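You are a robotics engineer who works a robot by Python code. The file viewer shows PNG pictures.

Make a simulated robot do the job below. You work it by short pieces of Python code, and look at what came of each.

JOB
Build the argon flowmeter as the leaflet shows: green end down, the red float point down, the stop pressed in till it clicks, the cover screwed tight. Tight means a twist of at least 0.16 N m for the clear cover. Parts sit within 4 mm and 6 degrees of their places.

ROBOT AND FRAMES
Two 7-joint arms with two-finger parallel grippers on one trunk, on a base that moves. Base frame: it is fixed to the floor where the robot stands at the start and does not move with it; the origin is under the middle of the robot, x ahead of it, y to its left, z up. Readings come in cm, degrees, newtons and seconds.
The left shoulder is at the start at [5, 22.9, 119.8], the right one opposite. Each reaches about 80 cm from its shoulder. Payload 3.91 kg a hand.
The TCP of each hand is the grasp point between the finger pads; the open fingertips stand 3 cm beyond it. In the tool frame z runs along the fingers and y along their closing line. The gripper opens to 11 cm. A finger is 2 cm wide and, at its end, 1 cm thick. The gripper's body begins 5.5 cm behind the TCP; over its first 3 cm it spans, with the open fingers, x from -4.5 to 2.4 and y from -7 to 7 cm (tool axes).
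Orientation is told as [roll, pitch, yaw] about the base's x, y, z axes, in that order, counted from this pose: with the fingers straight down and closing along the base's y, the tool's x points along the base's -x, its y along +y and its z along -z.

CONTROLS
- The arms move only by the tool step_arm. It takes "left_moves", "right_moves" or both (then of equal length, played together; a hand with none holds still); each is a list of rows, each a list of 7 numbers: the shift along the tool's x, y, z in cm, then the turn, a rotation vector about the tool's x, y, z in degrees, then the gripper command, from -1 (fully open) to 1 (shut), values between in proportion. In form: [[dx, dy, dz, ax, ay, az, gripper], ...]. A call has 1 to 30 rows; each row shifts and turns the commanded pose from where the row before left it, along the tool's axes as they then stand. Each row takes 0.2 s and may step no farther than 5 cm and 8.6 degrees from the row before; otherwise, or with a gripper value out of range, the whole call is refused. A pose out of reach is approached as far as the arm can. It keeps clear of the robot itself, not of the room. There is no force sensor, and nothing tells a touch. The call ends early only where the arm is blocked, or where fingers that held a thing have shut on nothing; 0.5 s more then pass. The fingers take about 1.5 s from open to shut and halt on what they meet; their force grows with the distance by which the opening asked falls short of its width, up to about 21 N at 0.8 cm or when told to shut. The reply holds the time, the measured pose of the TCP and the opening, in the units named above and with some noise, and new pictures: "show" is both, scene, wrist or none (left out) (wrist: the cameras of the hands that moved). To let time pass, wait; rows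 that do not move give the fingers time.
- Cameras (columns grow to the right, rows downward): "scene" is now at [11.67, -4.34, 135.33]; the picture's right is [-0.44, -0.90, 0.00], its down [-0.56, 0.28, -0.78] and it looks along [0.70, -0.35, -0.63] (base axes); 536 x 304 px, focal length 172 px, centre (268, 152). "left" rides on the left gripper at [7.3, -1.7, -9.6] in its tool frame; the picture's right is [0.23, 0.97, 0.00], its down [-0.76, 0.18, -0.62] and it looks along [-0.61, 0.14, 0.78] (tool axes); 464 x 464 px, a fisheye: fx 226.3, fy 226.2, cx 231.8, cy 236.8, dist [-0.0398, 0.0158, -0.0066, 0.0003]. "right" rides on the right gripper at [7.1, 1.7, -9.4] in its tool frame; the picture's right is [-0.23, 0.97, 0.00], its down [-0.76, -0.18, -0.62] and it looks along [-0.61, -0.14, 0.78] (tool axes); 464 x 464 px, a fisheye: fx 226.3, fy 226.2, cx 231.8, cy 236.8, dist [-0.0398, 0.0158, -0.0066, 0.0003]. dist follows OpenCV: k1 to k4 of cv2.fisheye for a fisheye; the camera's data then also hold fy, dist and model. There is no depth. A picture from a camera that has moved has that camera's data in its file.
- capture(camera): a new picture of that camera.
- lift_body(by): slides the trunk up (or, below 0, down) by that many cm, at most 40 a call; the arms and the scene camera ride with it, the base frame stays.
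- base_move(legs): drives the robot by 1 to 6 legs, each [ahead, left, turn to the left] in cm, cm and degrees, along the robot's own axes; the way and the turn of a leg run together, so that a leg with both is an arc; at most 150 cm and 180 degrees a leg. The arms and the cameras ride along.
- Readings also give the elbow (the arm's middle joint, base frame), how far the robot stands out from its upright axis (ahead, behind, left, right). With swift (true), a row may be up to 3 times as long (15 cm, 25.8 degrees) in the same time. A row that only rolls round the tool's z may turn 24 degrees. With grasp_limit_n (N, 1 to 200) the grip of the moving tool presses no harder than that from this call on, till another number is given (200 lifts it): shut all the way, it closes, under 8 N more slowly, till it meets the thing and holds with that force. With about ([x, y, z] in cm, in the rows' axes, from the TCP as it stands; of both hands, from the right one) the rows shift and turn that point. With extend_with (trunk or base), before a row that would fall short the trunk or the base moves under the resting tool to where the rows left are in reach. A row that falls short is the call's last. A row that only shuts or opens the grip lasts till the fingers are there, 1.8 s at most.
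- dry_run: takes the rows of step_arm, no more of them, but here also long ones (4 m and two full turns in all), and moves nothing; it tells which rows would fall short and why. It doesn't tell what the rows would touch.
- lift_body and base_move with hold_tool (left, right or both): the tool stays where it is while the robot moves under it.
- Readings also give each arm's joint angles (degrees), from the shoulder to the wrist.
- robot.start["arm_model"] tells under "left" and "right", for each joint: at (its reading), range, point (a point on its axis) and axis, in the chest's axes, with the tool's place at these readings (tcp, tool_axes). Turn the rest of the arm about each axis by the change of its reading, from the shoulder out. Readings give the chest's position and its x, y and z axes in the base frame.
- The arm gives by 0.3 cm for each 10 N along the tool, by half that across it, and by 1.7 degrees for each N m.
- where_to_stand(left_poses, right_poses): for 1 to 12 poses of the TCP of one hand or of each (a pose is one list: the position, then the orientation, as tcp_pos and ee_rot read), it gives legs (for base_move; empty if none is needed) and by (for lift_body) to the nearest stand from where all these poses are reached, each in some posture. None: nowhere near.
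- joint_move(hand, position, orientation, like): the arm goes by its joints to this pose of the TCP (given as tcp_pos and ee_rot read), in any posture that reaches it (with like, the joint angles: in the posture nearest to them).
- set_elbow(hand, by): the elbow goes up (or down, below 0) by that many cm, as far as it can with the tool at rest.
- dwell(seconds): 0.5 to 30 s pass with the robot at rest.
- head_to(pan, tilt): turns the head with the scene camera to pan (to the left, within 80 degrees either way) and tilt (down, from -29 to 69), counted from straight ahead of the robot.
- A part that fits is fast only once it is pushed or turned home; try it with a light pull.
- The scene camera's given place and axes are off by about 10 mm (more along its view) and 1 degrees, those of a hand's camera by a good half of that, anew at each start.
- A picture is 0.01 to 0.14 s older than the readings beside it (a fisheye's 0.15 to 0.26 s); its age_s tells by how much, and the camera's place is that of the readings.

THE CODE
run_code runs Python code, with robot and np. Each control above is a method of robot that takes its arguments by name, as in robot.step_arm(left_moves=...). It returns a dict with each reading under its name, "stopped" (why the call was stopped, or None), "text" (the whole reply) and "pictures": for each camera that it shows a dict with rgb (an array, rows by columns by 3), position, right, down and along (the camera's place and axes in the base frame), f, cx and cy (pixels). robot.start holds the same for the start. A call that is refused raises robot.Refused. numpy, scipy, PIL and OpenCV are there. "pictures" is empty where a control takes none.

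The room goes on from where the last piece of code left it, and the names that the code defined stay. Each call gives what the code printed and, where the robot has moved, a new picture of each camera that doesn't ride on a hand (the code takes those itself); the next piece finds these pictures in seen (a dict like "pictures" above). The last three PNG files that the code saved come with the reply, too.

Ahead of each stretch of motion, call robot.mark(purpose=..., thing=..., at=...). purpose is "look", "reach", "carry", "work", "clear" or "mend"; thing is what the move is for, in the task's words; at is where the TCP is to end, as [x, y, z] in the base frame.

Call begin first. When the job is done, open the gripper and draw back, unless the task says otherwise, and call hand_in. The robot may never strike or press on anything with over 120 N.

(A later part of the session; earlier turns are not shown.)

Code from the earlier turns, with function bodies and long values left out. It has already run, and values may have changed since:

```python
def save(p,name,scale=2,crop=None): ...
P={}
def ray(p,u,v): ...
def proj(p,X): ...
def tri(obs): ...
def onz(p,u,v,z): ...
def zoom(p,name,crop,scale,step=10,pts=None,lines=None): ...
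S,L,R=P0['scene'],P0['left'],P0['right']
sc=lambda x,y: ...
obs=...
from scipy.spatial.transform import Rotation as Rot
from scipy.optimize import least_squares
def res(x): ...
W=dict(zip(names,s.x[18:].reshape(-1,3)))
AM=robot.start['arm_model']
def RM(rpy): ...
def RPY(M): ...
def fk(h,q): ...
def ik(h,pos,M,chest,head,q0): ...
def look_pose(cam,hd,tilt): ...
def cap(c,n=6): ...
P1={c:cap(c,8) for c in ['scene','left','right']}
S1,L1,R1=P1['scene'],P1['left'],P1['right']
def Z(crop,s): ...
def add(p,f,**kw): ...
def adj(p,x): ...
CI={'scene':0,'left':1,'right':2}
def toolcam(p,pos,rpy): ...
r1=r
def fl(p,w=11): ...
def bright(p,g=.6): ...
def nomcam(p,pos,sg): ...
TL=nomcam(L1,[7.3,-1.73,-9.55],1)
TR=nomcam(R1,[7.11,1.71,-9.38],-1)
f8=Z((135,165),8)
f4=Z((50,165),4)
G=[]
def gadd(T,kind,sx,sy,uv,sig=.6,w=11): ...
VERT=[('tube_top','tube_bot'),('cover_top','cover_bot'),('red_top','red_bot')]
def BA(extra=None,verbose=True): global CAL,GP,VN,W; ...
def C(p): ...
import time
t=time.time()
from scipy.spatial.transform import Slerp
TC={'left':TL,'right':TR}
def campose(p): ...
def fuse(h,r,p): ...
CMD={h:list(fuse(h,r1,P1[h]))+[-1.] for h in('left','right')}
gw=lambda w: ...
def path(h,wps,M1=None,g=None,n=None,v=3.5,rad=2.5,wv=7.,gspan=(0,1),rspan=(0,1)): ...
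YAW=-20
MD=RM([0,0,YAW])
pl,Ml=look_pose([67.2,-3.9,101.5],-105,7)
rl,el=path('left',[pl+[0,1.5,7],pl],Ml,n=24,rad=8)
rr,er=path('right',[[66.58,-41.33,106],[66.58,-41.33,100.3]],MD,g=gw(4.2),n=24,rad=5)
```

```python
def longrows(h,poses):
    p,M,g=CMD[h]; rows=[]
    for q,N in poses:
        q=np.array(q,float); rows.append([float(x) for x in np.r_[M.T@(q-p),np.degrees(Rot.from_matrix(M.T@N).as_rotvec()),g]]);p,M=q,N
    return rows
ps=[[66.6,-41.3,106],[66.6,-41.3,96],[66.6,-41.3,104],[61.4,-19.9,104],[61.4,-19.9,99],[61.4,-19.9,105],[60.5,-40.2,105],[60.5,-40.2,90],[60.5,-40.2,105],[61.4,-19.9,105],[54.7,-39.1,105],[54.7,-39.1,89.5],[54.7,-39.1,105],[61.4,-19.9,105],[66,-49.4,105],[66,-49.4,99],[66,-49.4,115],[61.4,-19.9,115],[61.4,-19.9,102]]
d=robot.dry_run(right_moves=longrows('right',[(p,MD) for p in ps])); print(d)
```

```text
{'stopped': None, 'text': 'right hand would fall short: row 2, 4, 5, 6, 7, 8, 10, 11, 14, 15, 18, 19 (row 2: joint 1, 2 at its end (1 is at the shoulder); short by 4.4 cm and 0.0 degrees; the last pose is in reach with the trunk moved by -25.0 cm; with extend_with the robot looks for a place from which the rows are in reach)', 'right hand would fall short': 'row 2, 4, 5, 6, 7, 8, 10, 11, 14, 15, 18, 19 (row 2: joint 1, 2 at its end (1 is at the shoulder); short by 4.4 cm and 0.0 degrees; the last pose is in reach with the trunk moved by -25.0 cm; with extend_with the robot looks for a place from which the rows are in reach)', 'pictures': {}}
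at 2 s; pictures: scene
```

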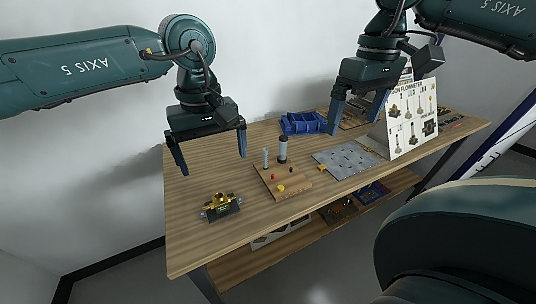

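```python
chest=np.array([15.79,-4.36,119.75]);head=-9.75
Cb=Rot.from_euler('z',head,degrees=True).as_matrix()
q0=np.array(AM['right']['at'])
for z in(105,):
    q1,e,elb=ik('right',[66.58,-41.33,z],MD,chest,head,np.array([80,40,-72,70,-88,90,-138])); print(q1,e,elb)
    for t in np.linspace(0,1,11):
        a,b,pts=fk('right',q0+(q1-q0)*t); print((Cb@a+chest).round(1),RPY(Cb@b).round(0),(Cb@pts[3]+chest).round(0))
```

```text
[  87.   40.  -77.   72.  -95.  100. -139.] 0.0 [ 38. -50. 119.]
[ 41.  -45.3 118.8] [ -0.   0. -10.] [ 14. -57. 130.]
[ 41.6 -48.8 117.4] [  6.  -1. -18.] [ 13. -58. 126.]
[ 42.5 -51.4 115. ] [ 12.  -1. -24.] [ 13. -58. 123.]
[ 44.2 -52.8 112.1] [ 17.   1. -28.] [ 14. -59. 119.]
[ 46.6 -52.9 109.1] [ 21.   4. -30.] [ 16. -59. 116.]
[ 49.6 -51.9 106.3] [ 23.   6. -30.] [ 19. -58. 114.]
[ 53.1 -49.9 104.2] [ 23.   8. -28.] [ 23. -57. 113.]
[ 56.7 -47.3 102.9] [ 20.   8. -26.] [ 27. -56. 113.]
[ 60.1 -44.7 102.5] [ 16.   7. -23.] [ 31. -55. 114.]
[ 63.4 -42.5 103.1] [  9.   5. -21.] [ 35. -53. 116.]
[ 66.5 -41.  104.8] [  0.   1. -19.] [ 38. -50. 119.]
at 2 s; pictures: none, as the robot has not moved
```

```python
robot.mark(purpose='reach',thing='flow tube with the green end',at=[66.58,-41.33,106.5])
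r=robot.joint_move(hand='right',position=[66.58,-41.33,106.5],orientation=[0,0,YAW],like=[88,40,-77,72,-95,100,-139])
print(r['text'])
R2=cap('right',8)
CMD['right']=[np.array([66.58,-41.33,106.5]),MD,-1.]
print(fuse('right',r,R2)[0],RPY(fuse('right',r,R2)[1]))
zoom(R2,'a.png',(0,0,464,464),2,50,pts=[proj(C(R2),W[k]) for k in W])
d=robot.dry_run(right_moves=longrows('right',[(p,MD) for p in ps])); print(d['text'])
```

```text
clock: 5.3
left_tcp_pos: [54.69, -19.41, 112.41]
left_ee_rot: [0.0, -0.1, -9.7]
left_width: 10.99
left_joint angles: [104.4, 0.3, -85.7, 81.4, -76.3, 96.3, -97.5]
left_elbow: [53.89, 10.53, 127.39]
right_tcp_pos: [66.61, -41.51, 106.63]
right_ee_rot: [0.0, 0.2, -20.0]
right_width: 11.01
right_joint angles: [89.0, 39.6, -77.1, 70.9, -94.7, 101.5, -139.0]
right_elbow: [38.29, -50.19, 119.8]
trunk travel left (down, up): [-41.8, 8.5]
robot x, y, heading: [15.76, -4.76, -9.9]
stands out: [61.1, 29.5, 29.5, 47.8]
chest position: [15.74, -4.43, 119.68]
chest axes: [[0.9853, -0.1706, 0.0], [0.1706, 0.9853, 0.0], [0.0, 0.0, 1.0]]
head pan, tilt: [-26.4, 38.8]
[ 66.59989456 -41.46403251 106.51268272] [ -0.0026526    0.24064731 -20.02077461]
right hand would fall short: row 4, 5, 6, 7, 10, 11, 14, 18, 19 (row 4: the arm would meet the other arm; short by 3.8 cm and 0.0 degrees; the last pose is in reach with the trunk moved by -25.0 cm; with extend_with the robot looks for a place from which the rows are in reach)
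at 5 s; pictures: scene, a.png
```

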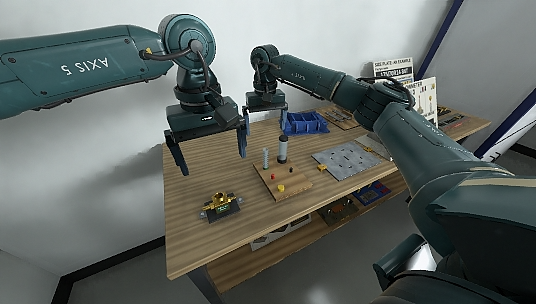

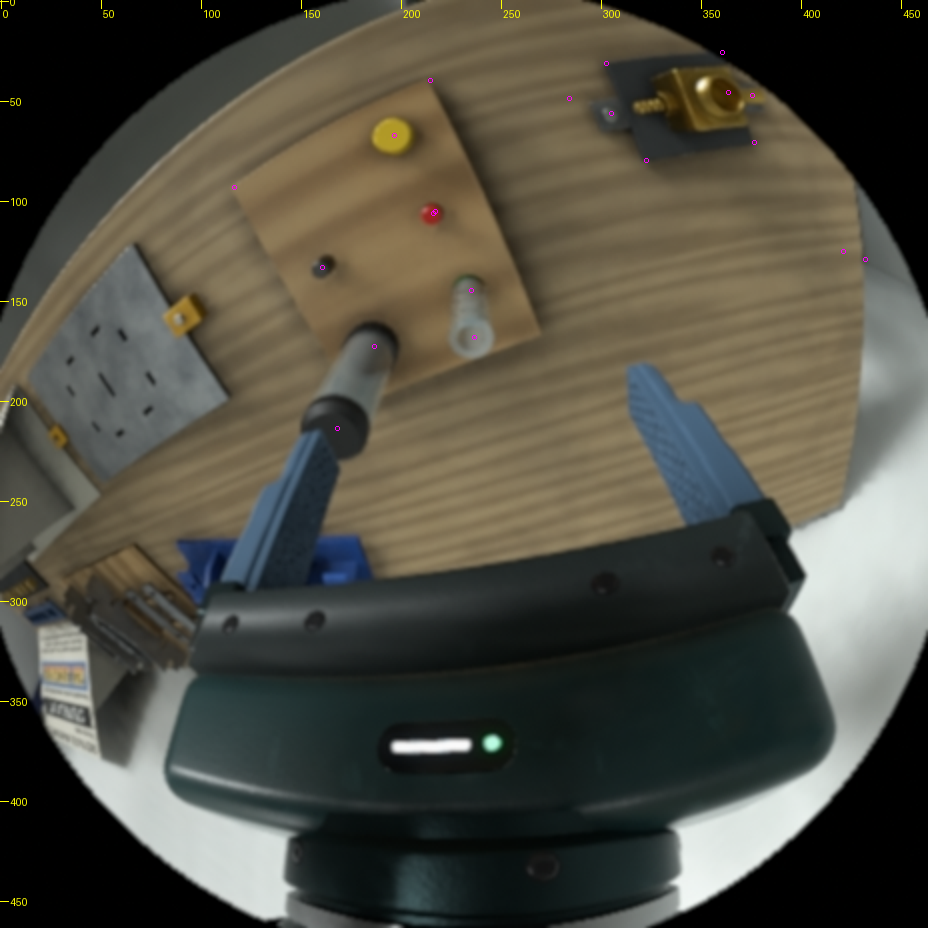

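```python
zoom(bright(R2,.75),'a.png',(105,30,285,240),6,10)
zoom(bright(R2,.75),'b.png',(285,15,395,90),10,10)
```

```text
at 5 s; pictures: a.png, b.png
```

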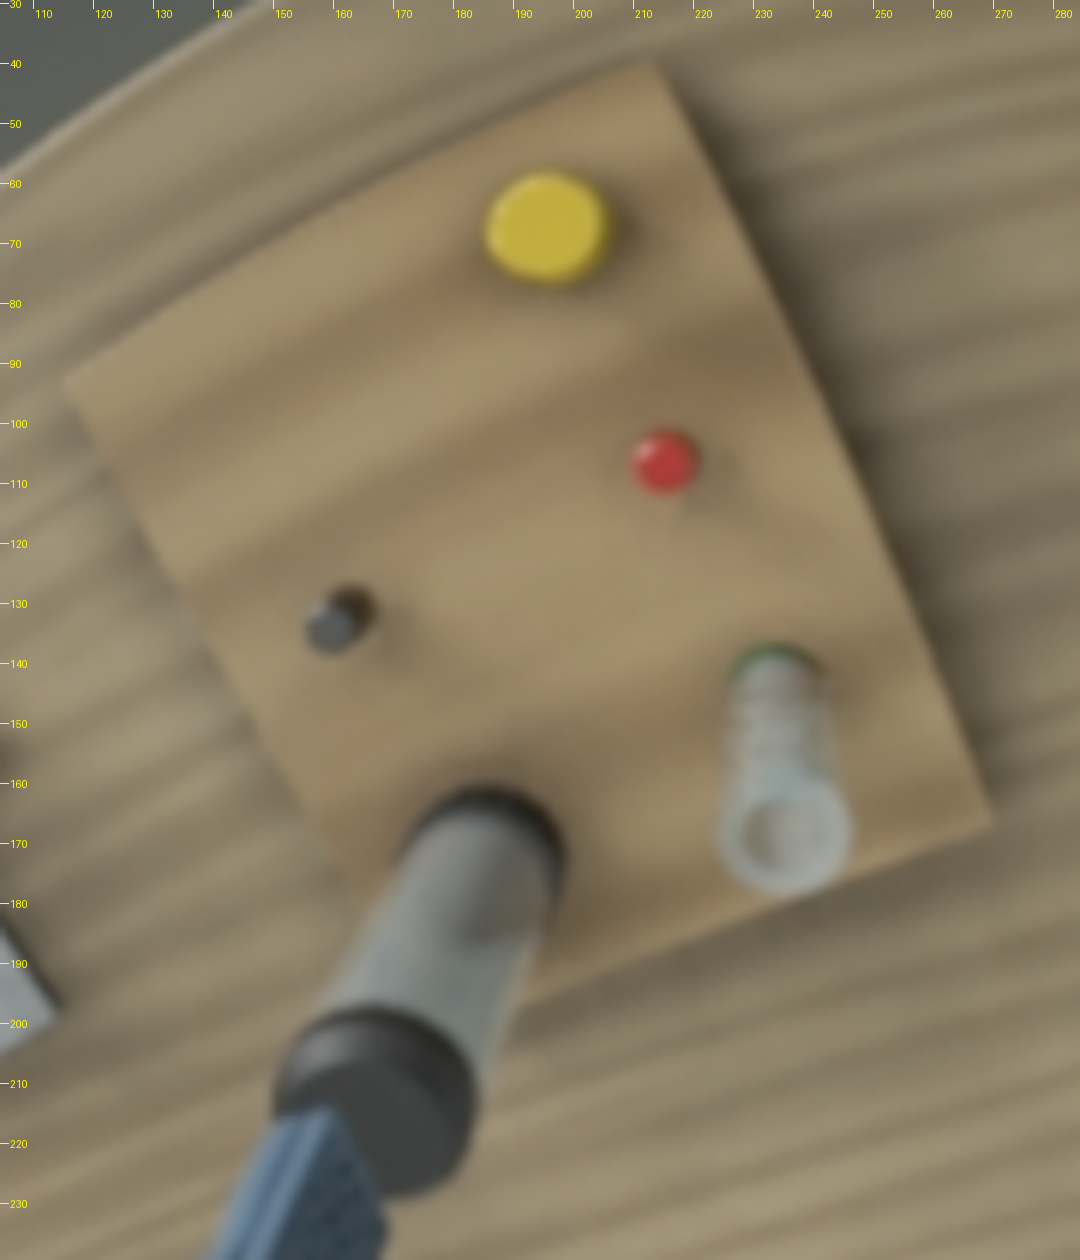

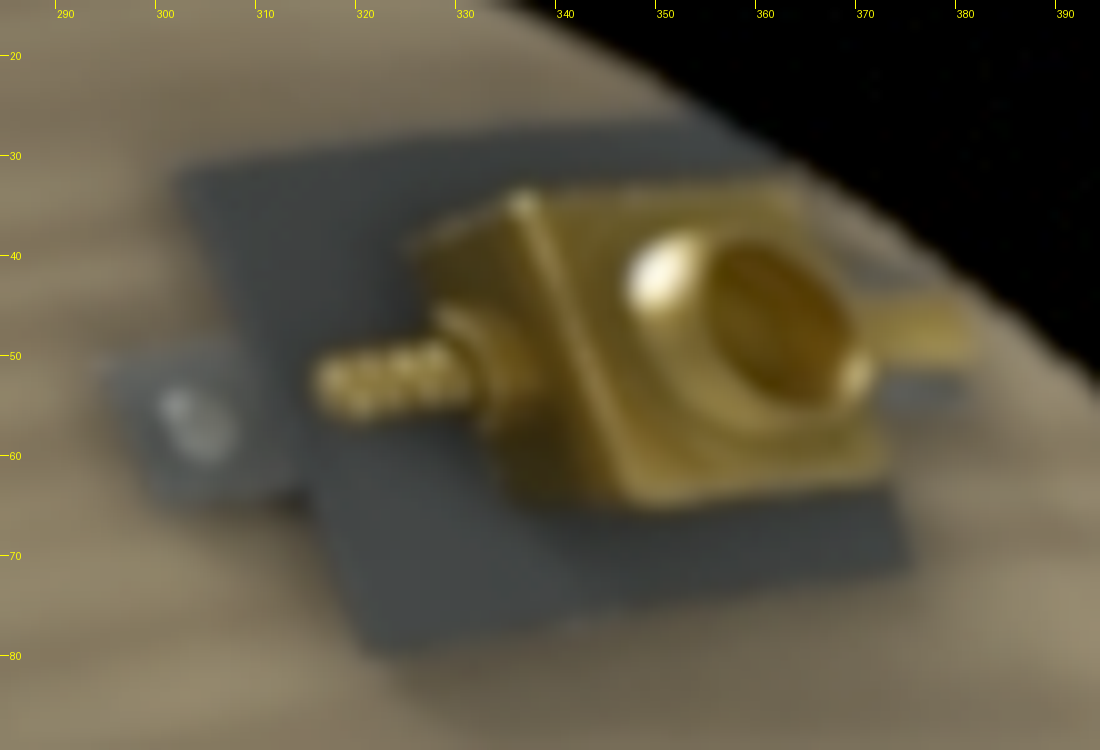

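```python
add(R2,Z((105,30),6),stop_top=(545,226),red_top=(664,463),black_top=(330,628),tube_top=(786,835),rack_fr_top=(60,383))
add(R2,Z((285,15),10),screwR=(198,425),plateFR=(172,174),plateBR=(366,662),plateBL=(917,571),sock_top=(781,322))
BA(verbose=False)
for k in['tube_top','tube_bot','sock_top','red_top','stop_top','cover_top']: print(k,W[k].round(2))
tx,ty,tz=W['tube_top']
rl,el=path('left',[pl+[0,1.5,7],pl],Ml,n=20,rad=8)
rr,er=path('right',[[tx,ty,100.3]],MD,g=gw(4.0),n=20,gspan=(0,.6))
d=robot.dry_run(left_moves=rl,right_moves=rr);print(d['text'])
if 'every row' in d['text']:
    robot.mark(purpose='reach',thing='flow tube with the green end (left hand clears the body and watches it from the side)',at=[tx,ty,100.3])
    r=robot.step_arm(left_moves=rl,right_moves=rr); CMD['left']=el;CMD['right']=er
    print(r['text'])
    R3=cap('right',8);L3=cap('left',8)
    for h,p in(('left',L3),('right',R3)): a,A=fuse(h,r,p);print(h,a.round(2),RPY(A).round(2),CMD[h][0].round(2))
    zoom(R3,'a.png',(0,0,464,464),2,50,pts=[proj(C(R3),W[k]) for k in W])
    zoom(L3,'b.png',(0,0,464,464),2,50,pts=[proj(C(L3),W[k]) for k in W])
```

```text
58.50005703746058 
 [[ 0.81  0.81  1.15  0.3   1.32  0.24]
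 [-0.69 -0.01  0.38  0.19 -0.54  0.37]
 [-0.27 -0.1  -1.35 -0.08 -0.57  0.39]] 
 [[0.2  0.21 0.16 0.2  0.19 0.14]
 [0.04 0.05 0.08 0.16 0.12 0.09]
 [0.03 0.05 0.09 0.14 0.11 0.1 ]]
tube_top [ 66.53 -41.37  95.64]
tube_bot [ 66.48 -41.43  86.28]
sock_top [ 61.47 -19.93  90.86]
red_top [ 60.48 -40.25  88.04]
stop_top [ 54.61 -39.17  87.48]
cover_top [ 65.94 -49.47  97.76]
every row is in reach
clock: 9.6
left_tcp_pos: [63.23, -11.8, 93.08]
left_ee_rot: [-1.6, 83.1, 73.1]
left_width: 10.99
left_joint angles: [46.7, 29.6, -64.7, 73.5, -37.7, 56.5, -96.9]
left_elbow: [47.4, 27.41, 101.35]
right_tcp_pos: [66.7, -41.45, 100.29]
right_ee_rot: [0.1, 0.1, -19.9]
right_width: 3.98
right_joint angles: [82.8, 40.4, -78.6, 72.1, -97.1, 94.7, -139.0]
right_elbow: [38.12, -50.64, 117.34]
left joints allow a turn about the tool's z of: [80.0, -320.0]
right joints allow a turn about the tool's z of: [310.0, -30.0]
trunk travel left (down, up): [-41.8, 8.5]
robot x, y, heading: [15.76, -4.76, -9.9]
stands out: [61.1, 29.5, 43.9, 48.1]
chest position: [15.73, -4.45, 119.85]
chest axes: [[0.9853, -0.1706, 0.0001], [0.1706, 0.9853, 0.0], [-0.0001, 0.0, 1.0]]
head pan, tilt: [-26.4, 38.8]
left [ 63.26 -11.83  93.  ] [-1.64 83.03 73.01] [ 63.32 -11.8   93.08]
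right [ 66.67 -41.38 100.35] [  0.05   0.06 -19.95] [ 66.53 -41.37 100.3 ]
at 10 s; pictures: scene, a.png, b.png
```

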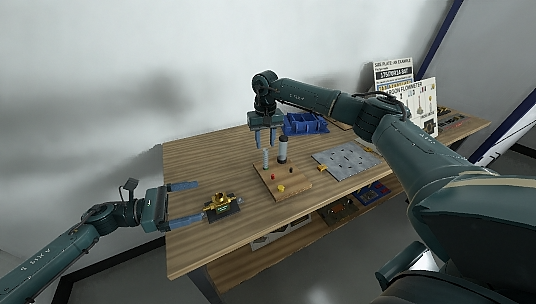

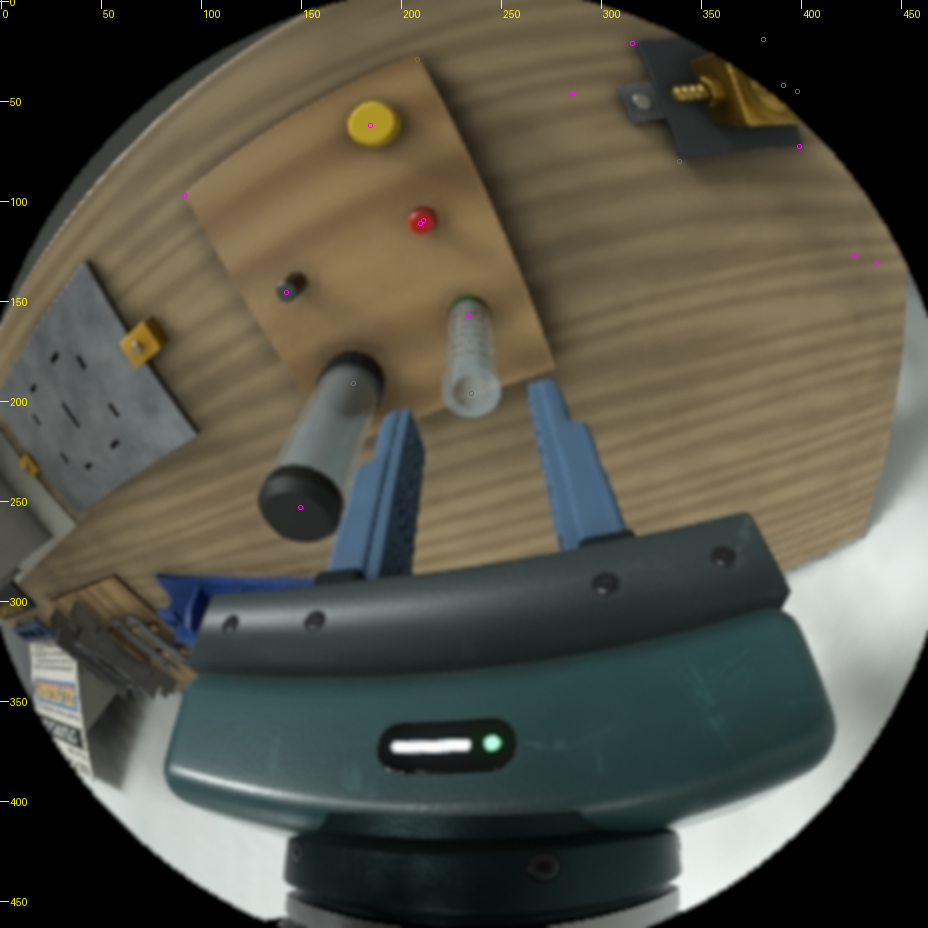

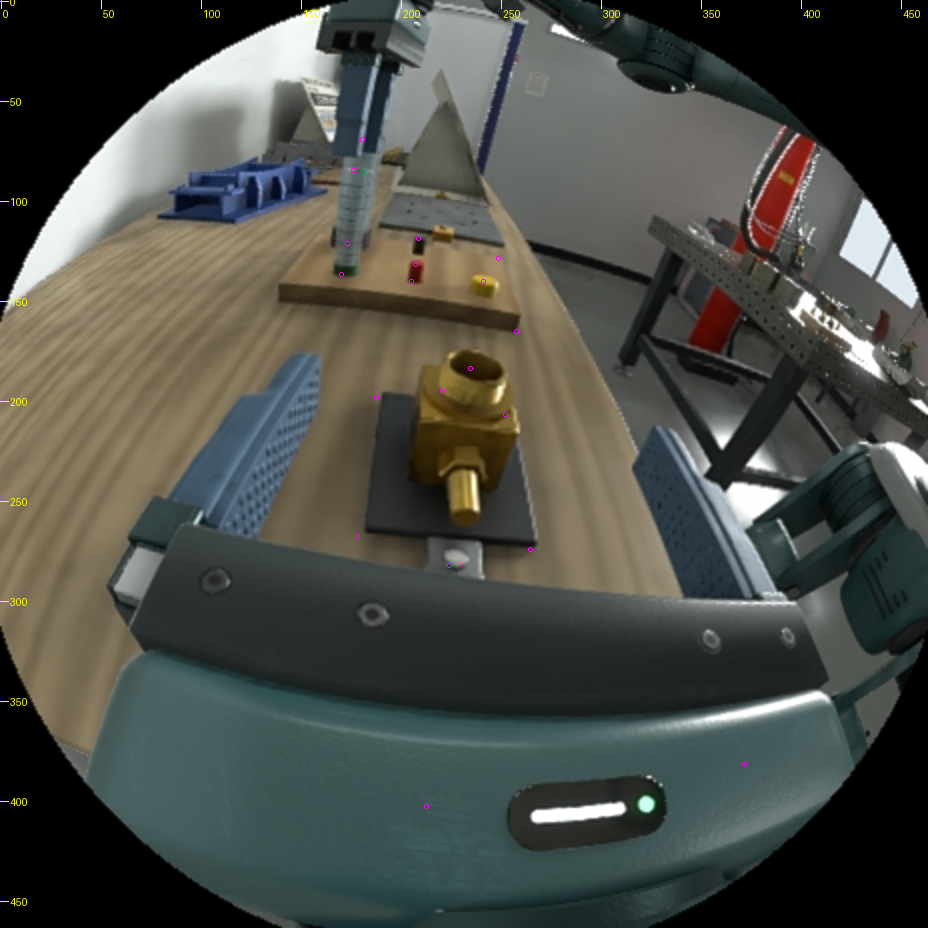

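```python
zoom(bright(L3,.8),'a.png',(130,55,270,175),9,10)
zoom(bright(L3,.7),'b.png',(170,165,280,295),9,10)
zoom(bright(R3,.75),'c.png',(120,40,300,280),5,10)
```

```text
at 10 s; pictures: a.png, b.png, c.png
```

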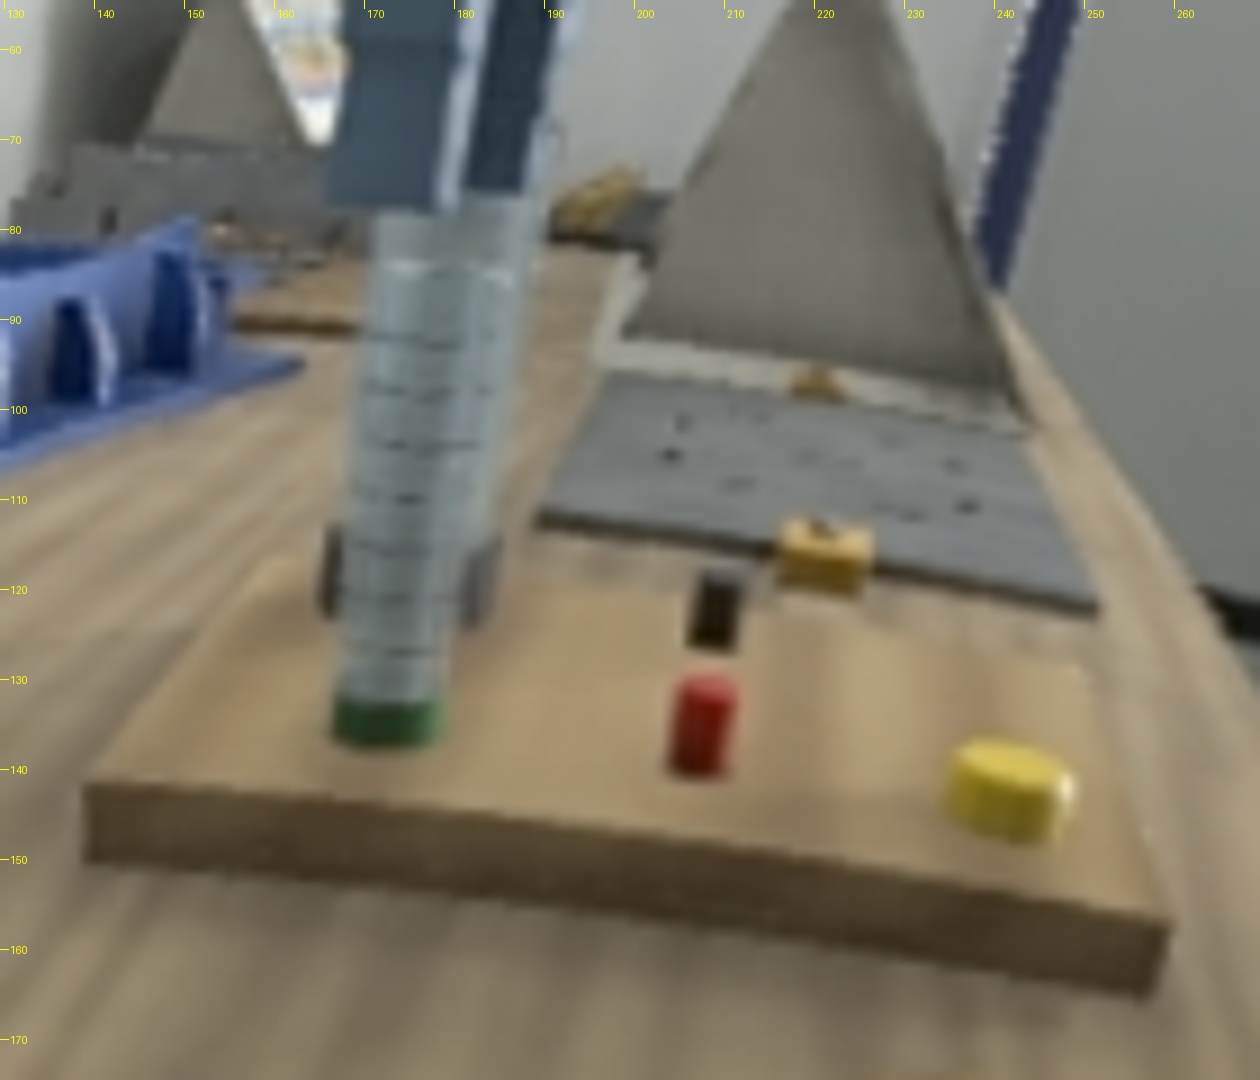

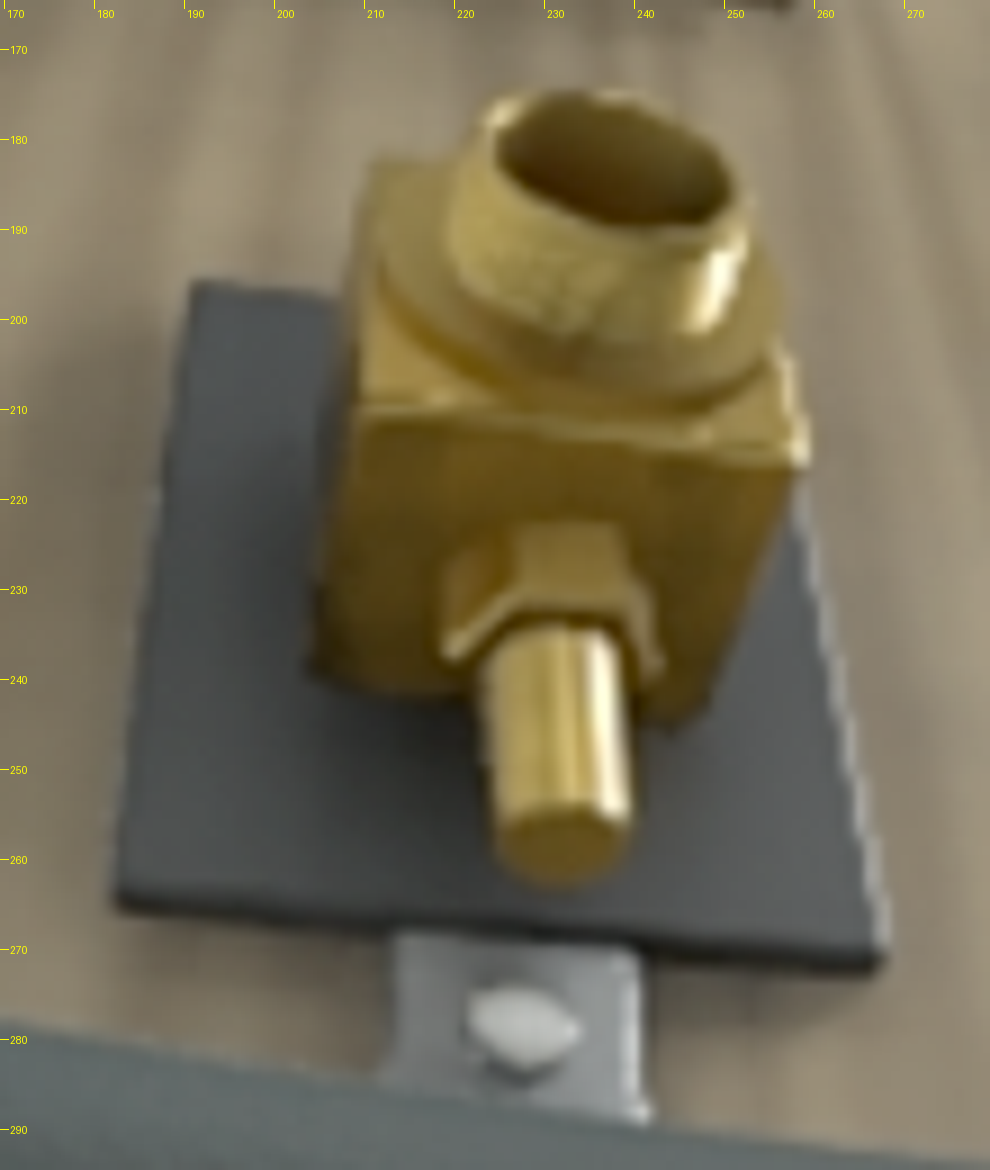

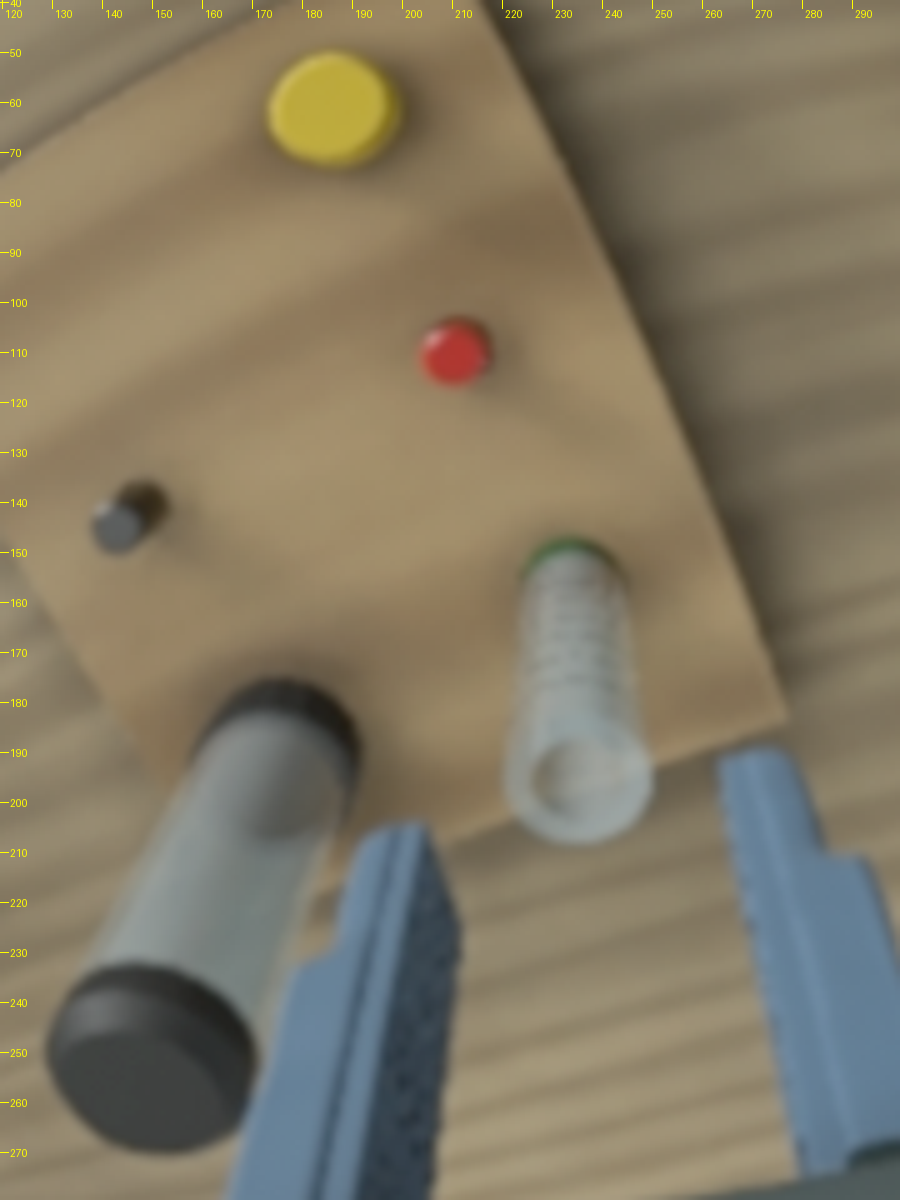

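```python
add(L3,Z((130,55),9),stop_top=(1012,762),red_top=(708,686),red_bot=(698,767),black_top=(720,577),tube_bot=(385,733),rack_fl_bot=(1152,1000),rack_fr_top=(1083,661))
add(L3,Z((170,165),9),screwL=(523,1024),plateBR=(192,283),plateBL=(112,898),plateFL=(889,955),sock_top=(614,160))
add(R3,Z((120,40),5),stop_top=(328,106),red_top=(452,356),black_top=(116,528),tube_top=(578,777),cover_top=(152,1092))
f5=Z((120,40),5)
gadd(TR,'tip',1,-1,f5(424,819),w=4);gadd(TR,'tip',-1,-1,f5(463,930),w=4);gadd(TR,'tip',1,1,f5(717,757),w=4)
add(L3,Z((130,55),9),rack_bl_top=(82,787),rack_fl_top=(1173,924));add(R3,f5,rack_bl_top=(790,718));add(R2,Z((105,30),6),rack_bl_top=(997,823),rack_fl_top=(651,54));add(R1,Z((220,145),7),rack_bl_top=(611,642));add(L1,Z((40,105),8),rack_fl_top=(803,134))
BA()
a,A=fuse('right',r,R3)
print('tube in tool',A.T@(W['tube_top']-a),A.T@(W['tube_bot']-a))
f9=Z((130,55),9)
for t,q in[((.97,-2,3),(524,197)),((.97,2,3),(458,208)),((-.97,3,3),(326,204))]: print(proj(C(L3),a+A@np.array(t))-f9(*q))
```

```text
92.28384231335025 
 [[ 1.14  0.63  1.09  0.24  1.07  0.15]
 [-0.71  0.03  0.25  0.24 -0.49  0.34]
 [-0.27 -0.07 -1.49 -0.08 -0.51  0.31]] 
 [[0.2  0.2  0.17 0.18 0.18 0.13]
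 [0.03 0.04 0.07 0.1  0.08 0.09]
 [0.03 0.04 0.08 0.11 0.1  0.08]]
stop_top [ 54.51 -39.1   87.79] [-0.1 -0.4  0.  -0.   0.4  0.3  0.1 -0.4  0.1  0.1 -0.1 -0.  -0.   0.1  0.5  0.3 -0.2  0.4]
red_top [ 60.37 -40.17  88.32] [ 0.3  0.1 -0.2  0.2  0.4  0.1  0.3  0.2  0.  -0.1  0.1 -0.  -0.1  0.3  0.2  0.3 -0.1 -0.1]
red_bot [ 60.36 -40.19  86.68] [ 0.   0.   0.1  0.1  0.2 -0.3 -0.2 -0.1  0.1 -0.2 -0.2 -0.1]
black_top [ 58.92 -48.03  88.31] [-0.1  0.3 -0.1  0.1  0.1  0.  -0.   0.1 -0.2 -0.1  0.2  0.2  0.1  0.   0.4 -0.   0.   0.2]
tube_bot [ 66.26 -41.31  86.6 ] [-0.1 -0.2  0.1  0.2  0.1 -0.4 -0.1  0.  -0.1 -0. ]
tube_top [ 66.33 -41.25  95.88] [ 0.1  0.1 -0.2  0.1  0.1 -0.8 -0.2  0.2 -0.3 -0.3  0.1  0.5]
cover_top [ 66.05 -49.53  97.93] [ 0.2  0.1  0.   0.8 -0.2  0.9 -0.6  0.7 -0.   0.  -0.  -2.2]
cover_bot [ 66.03 -49.54  86.67] [-0.1 -0.6  0.1  0.2 -0.1 -0.5]
rack_fl_bot [ 52.21 -35.19  84.96] [ 0.   0.   0.4 -0.1 -0.8  0.   0.1 -0.  -0.5 -0.2  0.2 -0.2]
rack_fr_top [ 49.46 -49.79  86.74] [-0.   0.2 -0.8 -0.4  0.2  1.1 -0.  -0.7 -0.1  1.4  0.1  0.6  0.2 -0.1 -0.2  0.1]
sock_top [ 61.3  -19.93  91.07] [ 0.  -0.5 -0.4  0.1  0.1  0.2  0.1 -0.5 -0.2  0.4  0.2 -0.1 -0.2 -0.2]
screwR [ 60.18 -26.08  85.44] [-0.  -0.5 -0.1  0.1  0.   0.1 -0.2 -0.3 -0.  -0.2  0.1 -0.1]
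screwL [ 62.39 -13.95  85.44] [-0.1 -0.5  0.  -0.1 -0.3 -0.2  0.   0.4  0.1 -0.1  0.1  0.2]
tcorner [51.75 -1.04 84.99] [-0.3  0.2 -0.1 -0.1 -0.1  0.1]
wallc [127.16  64.48   0.29] [ 0.  -0.2  0.5  0.1 -0.5 -0.2]
wallc2 [130.43  67.15   7.14] [-0.4  0.2 -0.1  0.1 -0.7  0.2]
leg [53.79 -3.77 -0.3 ] [ 1.  -0.1  0.1 -0.1  0.8  0.2]
plateFL [ 58.33 -14.45  85.3 ] [ 0.7  0.4 -0.1  0.3 -0.2 -0.1  0.1 -0.6 -0.1 -0.3 -0.1  0.3]
plateFR [ 56.62 -24.14  85.28] [ 0.1  0.4 -0.2  0.  -0.  -0.   0.1  0.1 -0.1 -0.4  0.1 -0.2]
plateBR [ 64.24 -25.57  85.29] [-0.2 -0.4 -0.1  0.2  0.2 -0.   0.3 -0.5 -0.3 -0.1]
plateBL [ 66.04 -15.82  85.28] [ 0.3  0.3  0.4  0.  -0.  -0.2 -0.  -0.1]
rack_bl_top [ 71.82 -38.72  86.56] [-0.4 -0.2  0.1 -0.3 -0.1 -0.  -0.3  0. ]
rack_fl_top [ 52.28 -35.11  86.63] [ 0.3 -0.2  0.1  0.8  0.2 -0.3]
grip [ 0.98  2.98  0.04  2.33  4.54 -6.38  2.49] [[0.3, -0.0], [0.4, -0.7], [0.1, 0.1], [-0.1, 0.7], [0.3, -0.6], [0.5, 0.0], [0.5, 0.1], [0.0, -0.3], [0.1, 0.1], [0.0, -0.3], [-0.3, -0.2], [-0.3, 0.3], [-0.6, 0.3], [-0.4, 0.1], [-0.1, 0.2], [-0.1, -0.3], [0.5, 0.1], [0.7, 0.2], [0.1, 0.4]]
tube in tool [ 0.36042551 -0.00397729  4.46894232] [ 0.39845516 -0.09019834 13.74601606]
[-0.50775587 -0.92123115]
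[-1.01863105 -0.48167569]
[-1.20548267 -0.52835146]
at 10 s; pictures: none, as the robot has not moved
```

```python
CMD['right'][0]=np.array([66.63,-41.40,100.33])
LOG=[]
def go(wps,M1=None,g=None,pre=[],post=[],lim=None,**kw):
    global r
    rows,e=path('right',wps,M1,g,**kw) if wps is not None else ([],list(CMD['right']))
    rows=pre+rows+post; e[2]=rows[-1][6]
    r=robot.step_arm(right_moves=rows,**({'grasp_limit_n':lim} if lim else {})); CMD['right']=e
    print('stopped',r['stopped'],'| t',r['clock'],'cmd',e[0].round(2),'meas',r['right_tcp_pos'],r['right_ee_rot'],'w',r['right_width'],'q',r['right_joint angles'],'L',r['left_tcp_pos'],'chest',r['chest position'])
    return r
def grip(g): return [[0,0,0,0,0,0,float(g)]]
def look(n=6):
    global Rn,Ln,an,An
    Rn=cap('right',n);Ln=cap('left',n); an,An=fuse('right',r,Rn); Rn['tcp']=(an,An); LOG.append((CMD['right'][0].copy(),CMD['right'][1].copy(),an,An,Rn,Ln,r))
    print('fused',an.round(2),RPY(An).round(2),'err',(an-CMD['right'][0]).round(2),'Lcam',Ln['position'],'#',len(LOG)-1)
robot.mark(purpose='reach',thing='flow tube with the green end',at=[66.36,-41.28,96.4])
go([[66.36,-41.28,99],[66.36,-41.28,96.4]],n=4,post=grip(1))
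look()
zoom(bright(Ln,.8),'a.png',(130,45,270,175),7,10)
zoom(bright(Rn,.75),'b.png',(120,100,320,300),4,10)
```

```text
stopped None | t 11.5 cmd [ 66.36 -41.28  96.4 ] meas [66.43, -41.32, 96.42] [0.1, 0.2, -20.1] w 2.09 q [79.0, 40.6, -79.7, 72.5, -98.7, 90.4, -138.7] L [63.23, -11.77, 93.04] chest [15.74, -4.45, 119.84]
fused [ 66.38 -41.28  96.32] [  0.11   0.15 -20.01] err [ 0.02 -0.   -0.08] Lcam [ 67.25  -3.8  101.47] # 0
at 12 s; pictures: scene, a.png, b.png
```

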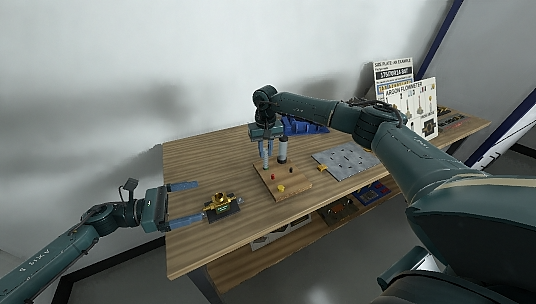

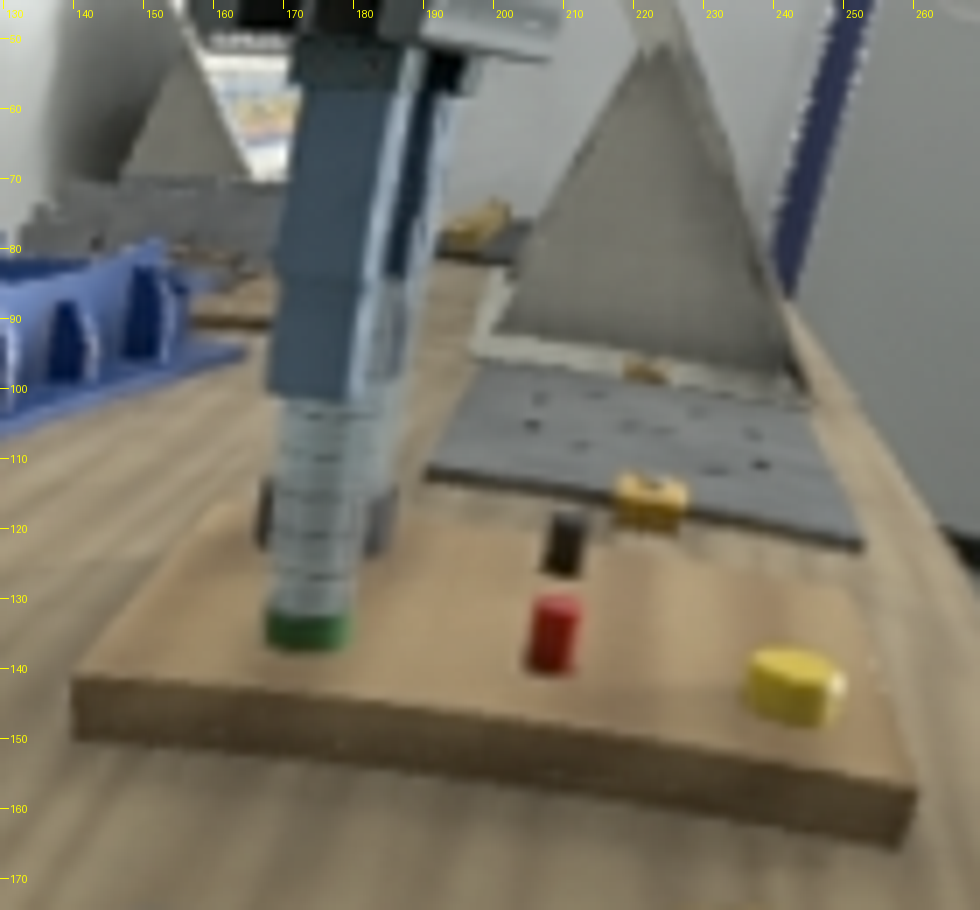

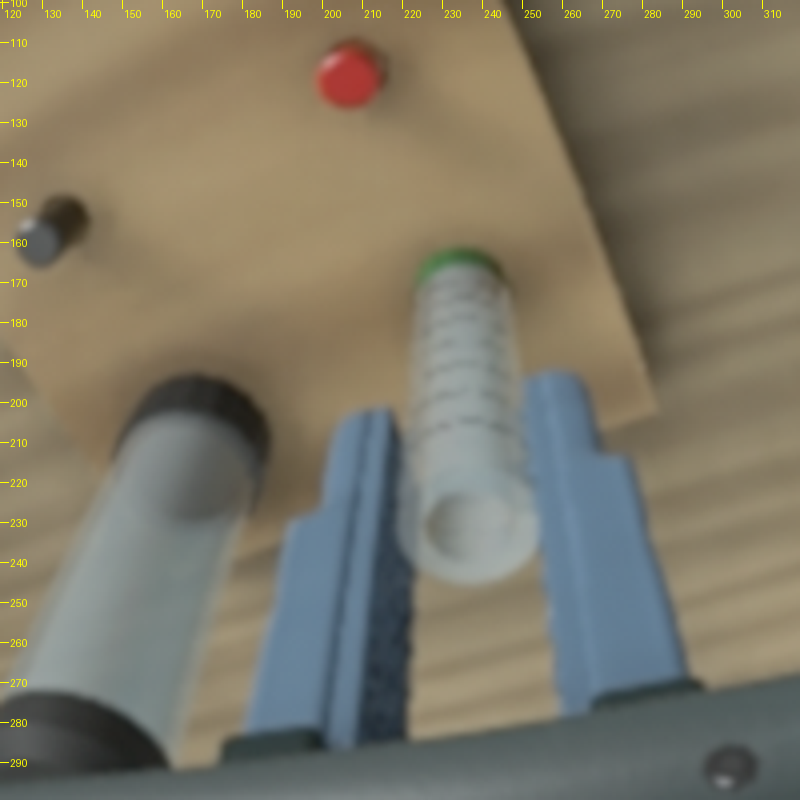

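```python
robot.mark(purpose='carry',thing='flow tube, green end down, into the brass body',at=[61.32,-19.94,100])
go([[66.36,-41.28,104.6],[61.32,-19.94,104.6],[61.32,-19.94,103.1]],rad=4)
look()
zoom(bright(Ln,.8),'a.png',(170,30,320,230),5,10)
zoom(bright(Rn,.75),'b.png',(170,110,310,260),6,10)
```

```text
stopped stopped in row 12 (right hand): the held thing left the tool; the commanded pose is now the measured one | t 14.3 cmd [ 61.32 -19.94 103.1 ] meas [61.2, -19.9, 103.22] [0.1, 0.2, -20.1] w 0.01 q [84.3, 24.5, -78.3, 92.2, -94.7, 99.4, -103.1] L [63.22, -11.78, 93.04] chest [15.73, -4.45, 119.85]
fused [ 61.26 -19.86 103.16] [  0.09   0.16 -20.03] err [-0.06  0.08  0.06] Lcam [ 67.25  -3.8  101.47] # 1
at 15 s; pictures: scene, a.png, b.png
```

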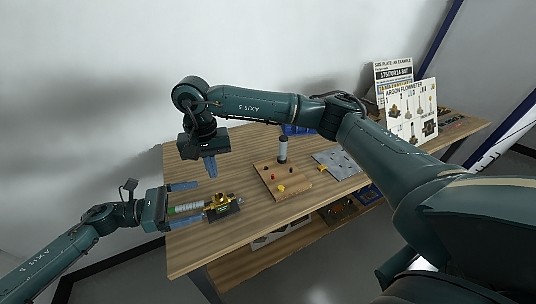

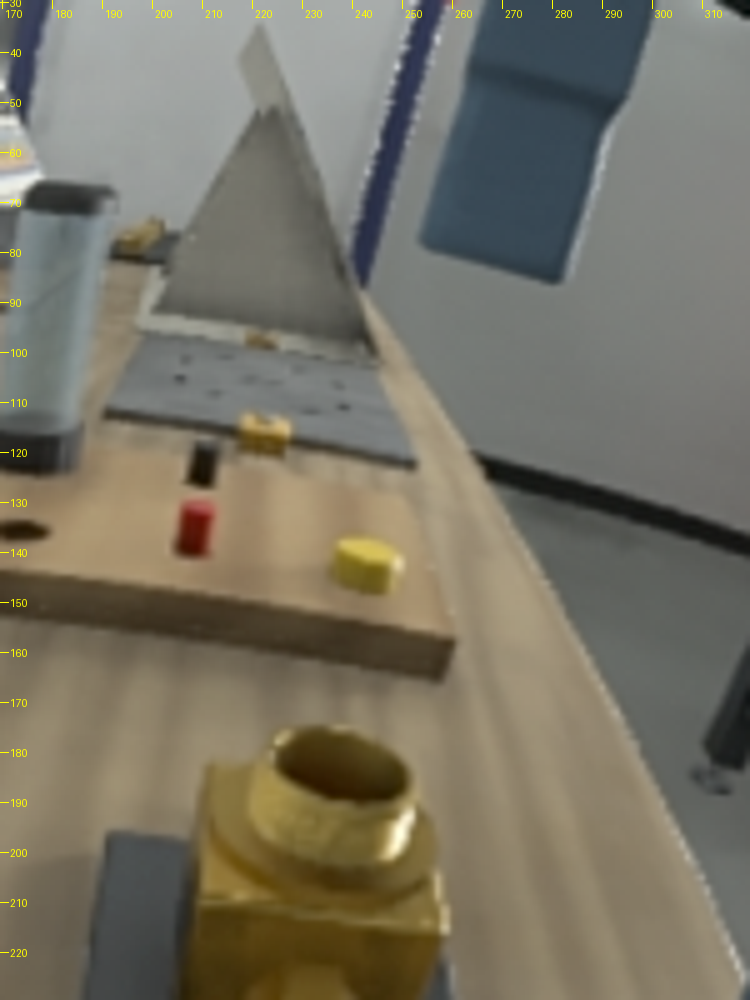

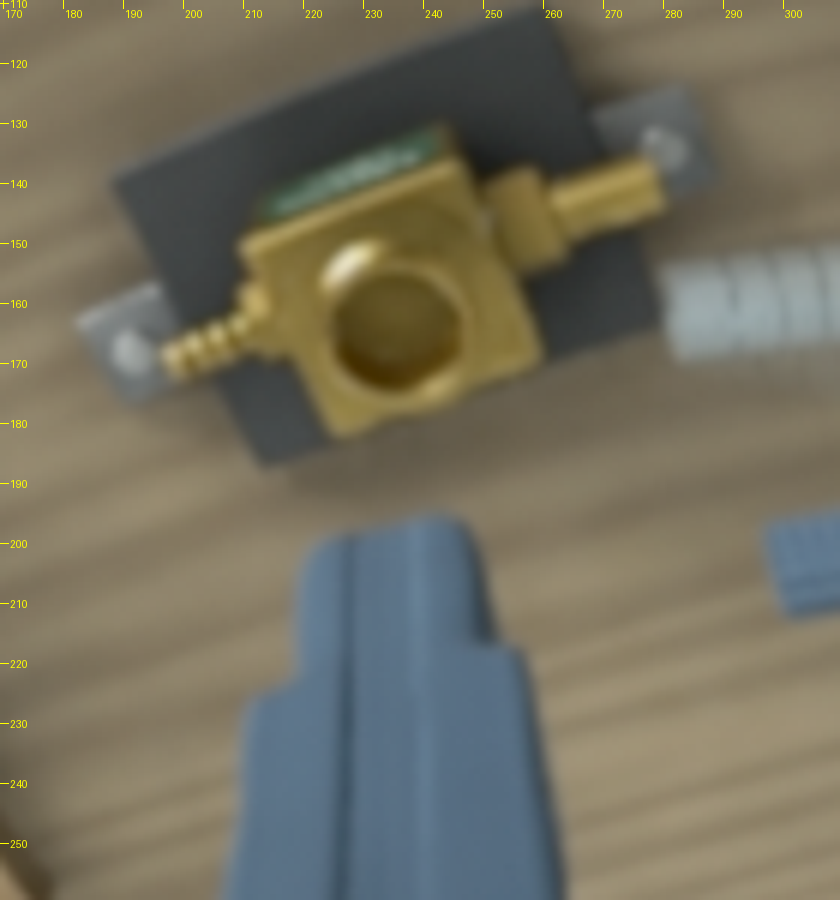

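```python
print(r['text'])
Sn=cap('scene',6); look()
zoom(bright(Ln,.8),'a.png',(0,0,464,464),2,50)
zoom(bright(Rn,.75),'b.png',(230,70,420,240),6,10)
zoom(bright(Sn,.75),'c.png',(130,165,260,250),9,10)
```

```text
clock: 14.3
left_tcp_pos: [63.22, -11.78, 93.04]
left_ee_rot: [-1.4, 83.0, 73.7]
left_width: 10.99
left_joint angles: [46.5, 29.9, -64.6, 74.3, -37.8, 55.7, -96.6]
left_elbow: [47.56, 27.33, 101.5]
right_tcp_pos: [61.2, -19.9, 103.22]
right_ee_rot: [0.1, 0.2, -20.1]
right_width: 0.01
right_joint angles: [84.3, 24.5, -78.3, 92.2, -94.7, 99.4, -103.1]
right_elbow: [43.77, -43.76, 117.52]
right joints allow a turn about the tool's z of: [270.0, -60.0]
trunk travel left (down, up): [-41.9, 8.4]
robot x, y, heading: [15.76, -4.76, -9.9]
stands out: [55.6, 29.5, 44.1, 40.4]
chest position: [15.73, -4.45, 119.85]
chest axes: [[0.9853, -0.1706, 0.0], [0.1706, 0.9853, 0.0001], [-0.0001, -0.0001, 1.0]]
head pan, tilt: [-26.4, 38.8]
stopped in row 12 (right hand): the held thing left the tool; the commanded pose is now the measured one
fused [ 61.26 -19.86 103.16] [  0.09   0.16 -20.03] err [-0.06  0.08  0.06] Lcam [ 67.25  -3.8  101.47] # 2
at 15 s; pictures: a.png, b.png, c.png
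```

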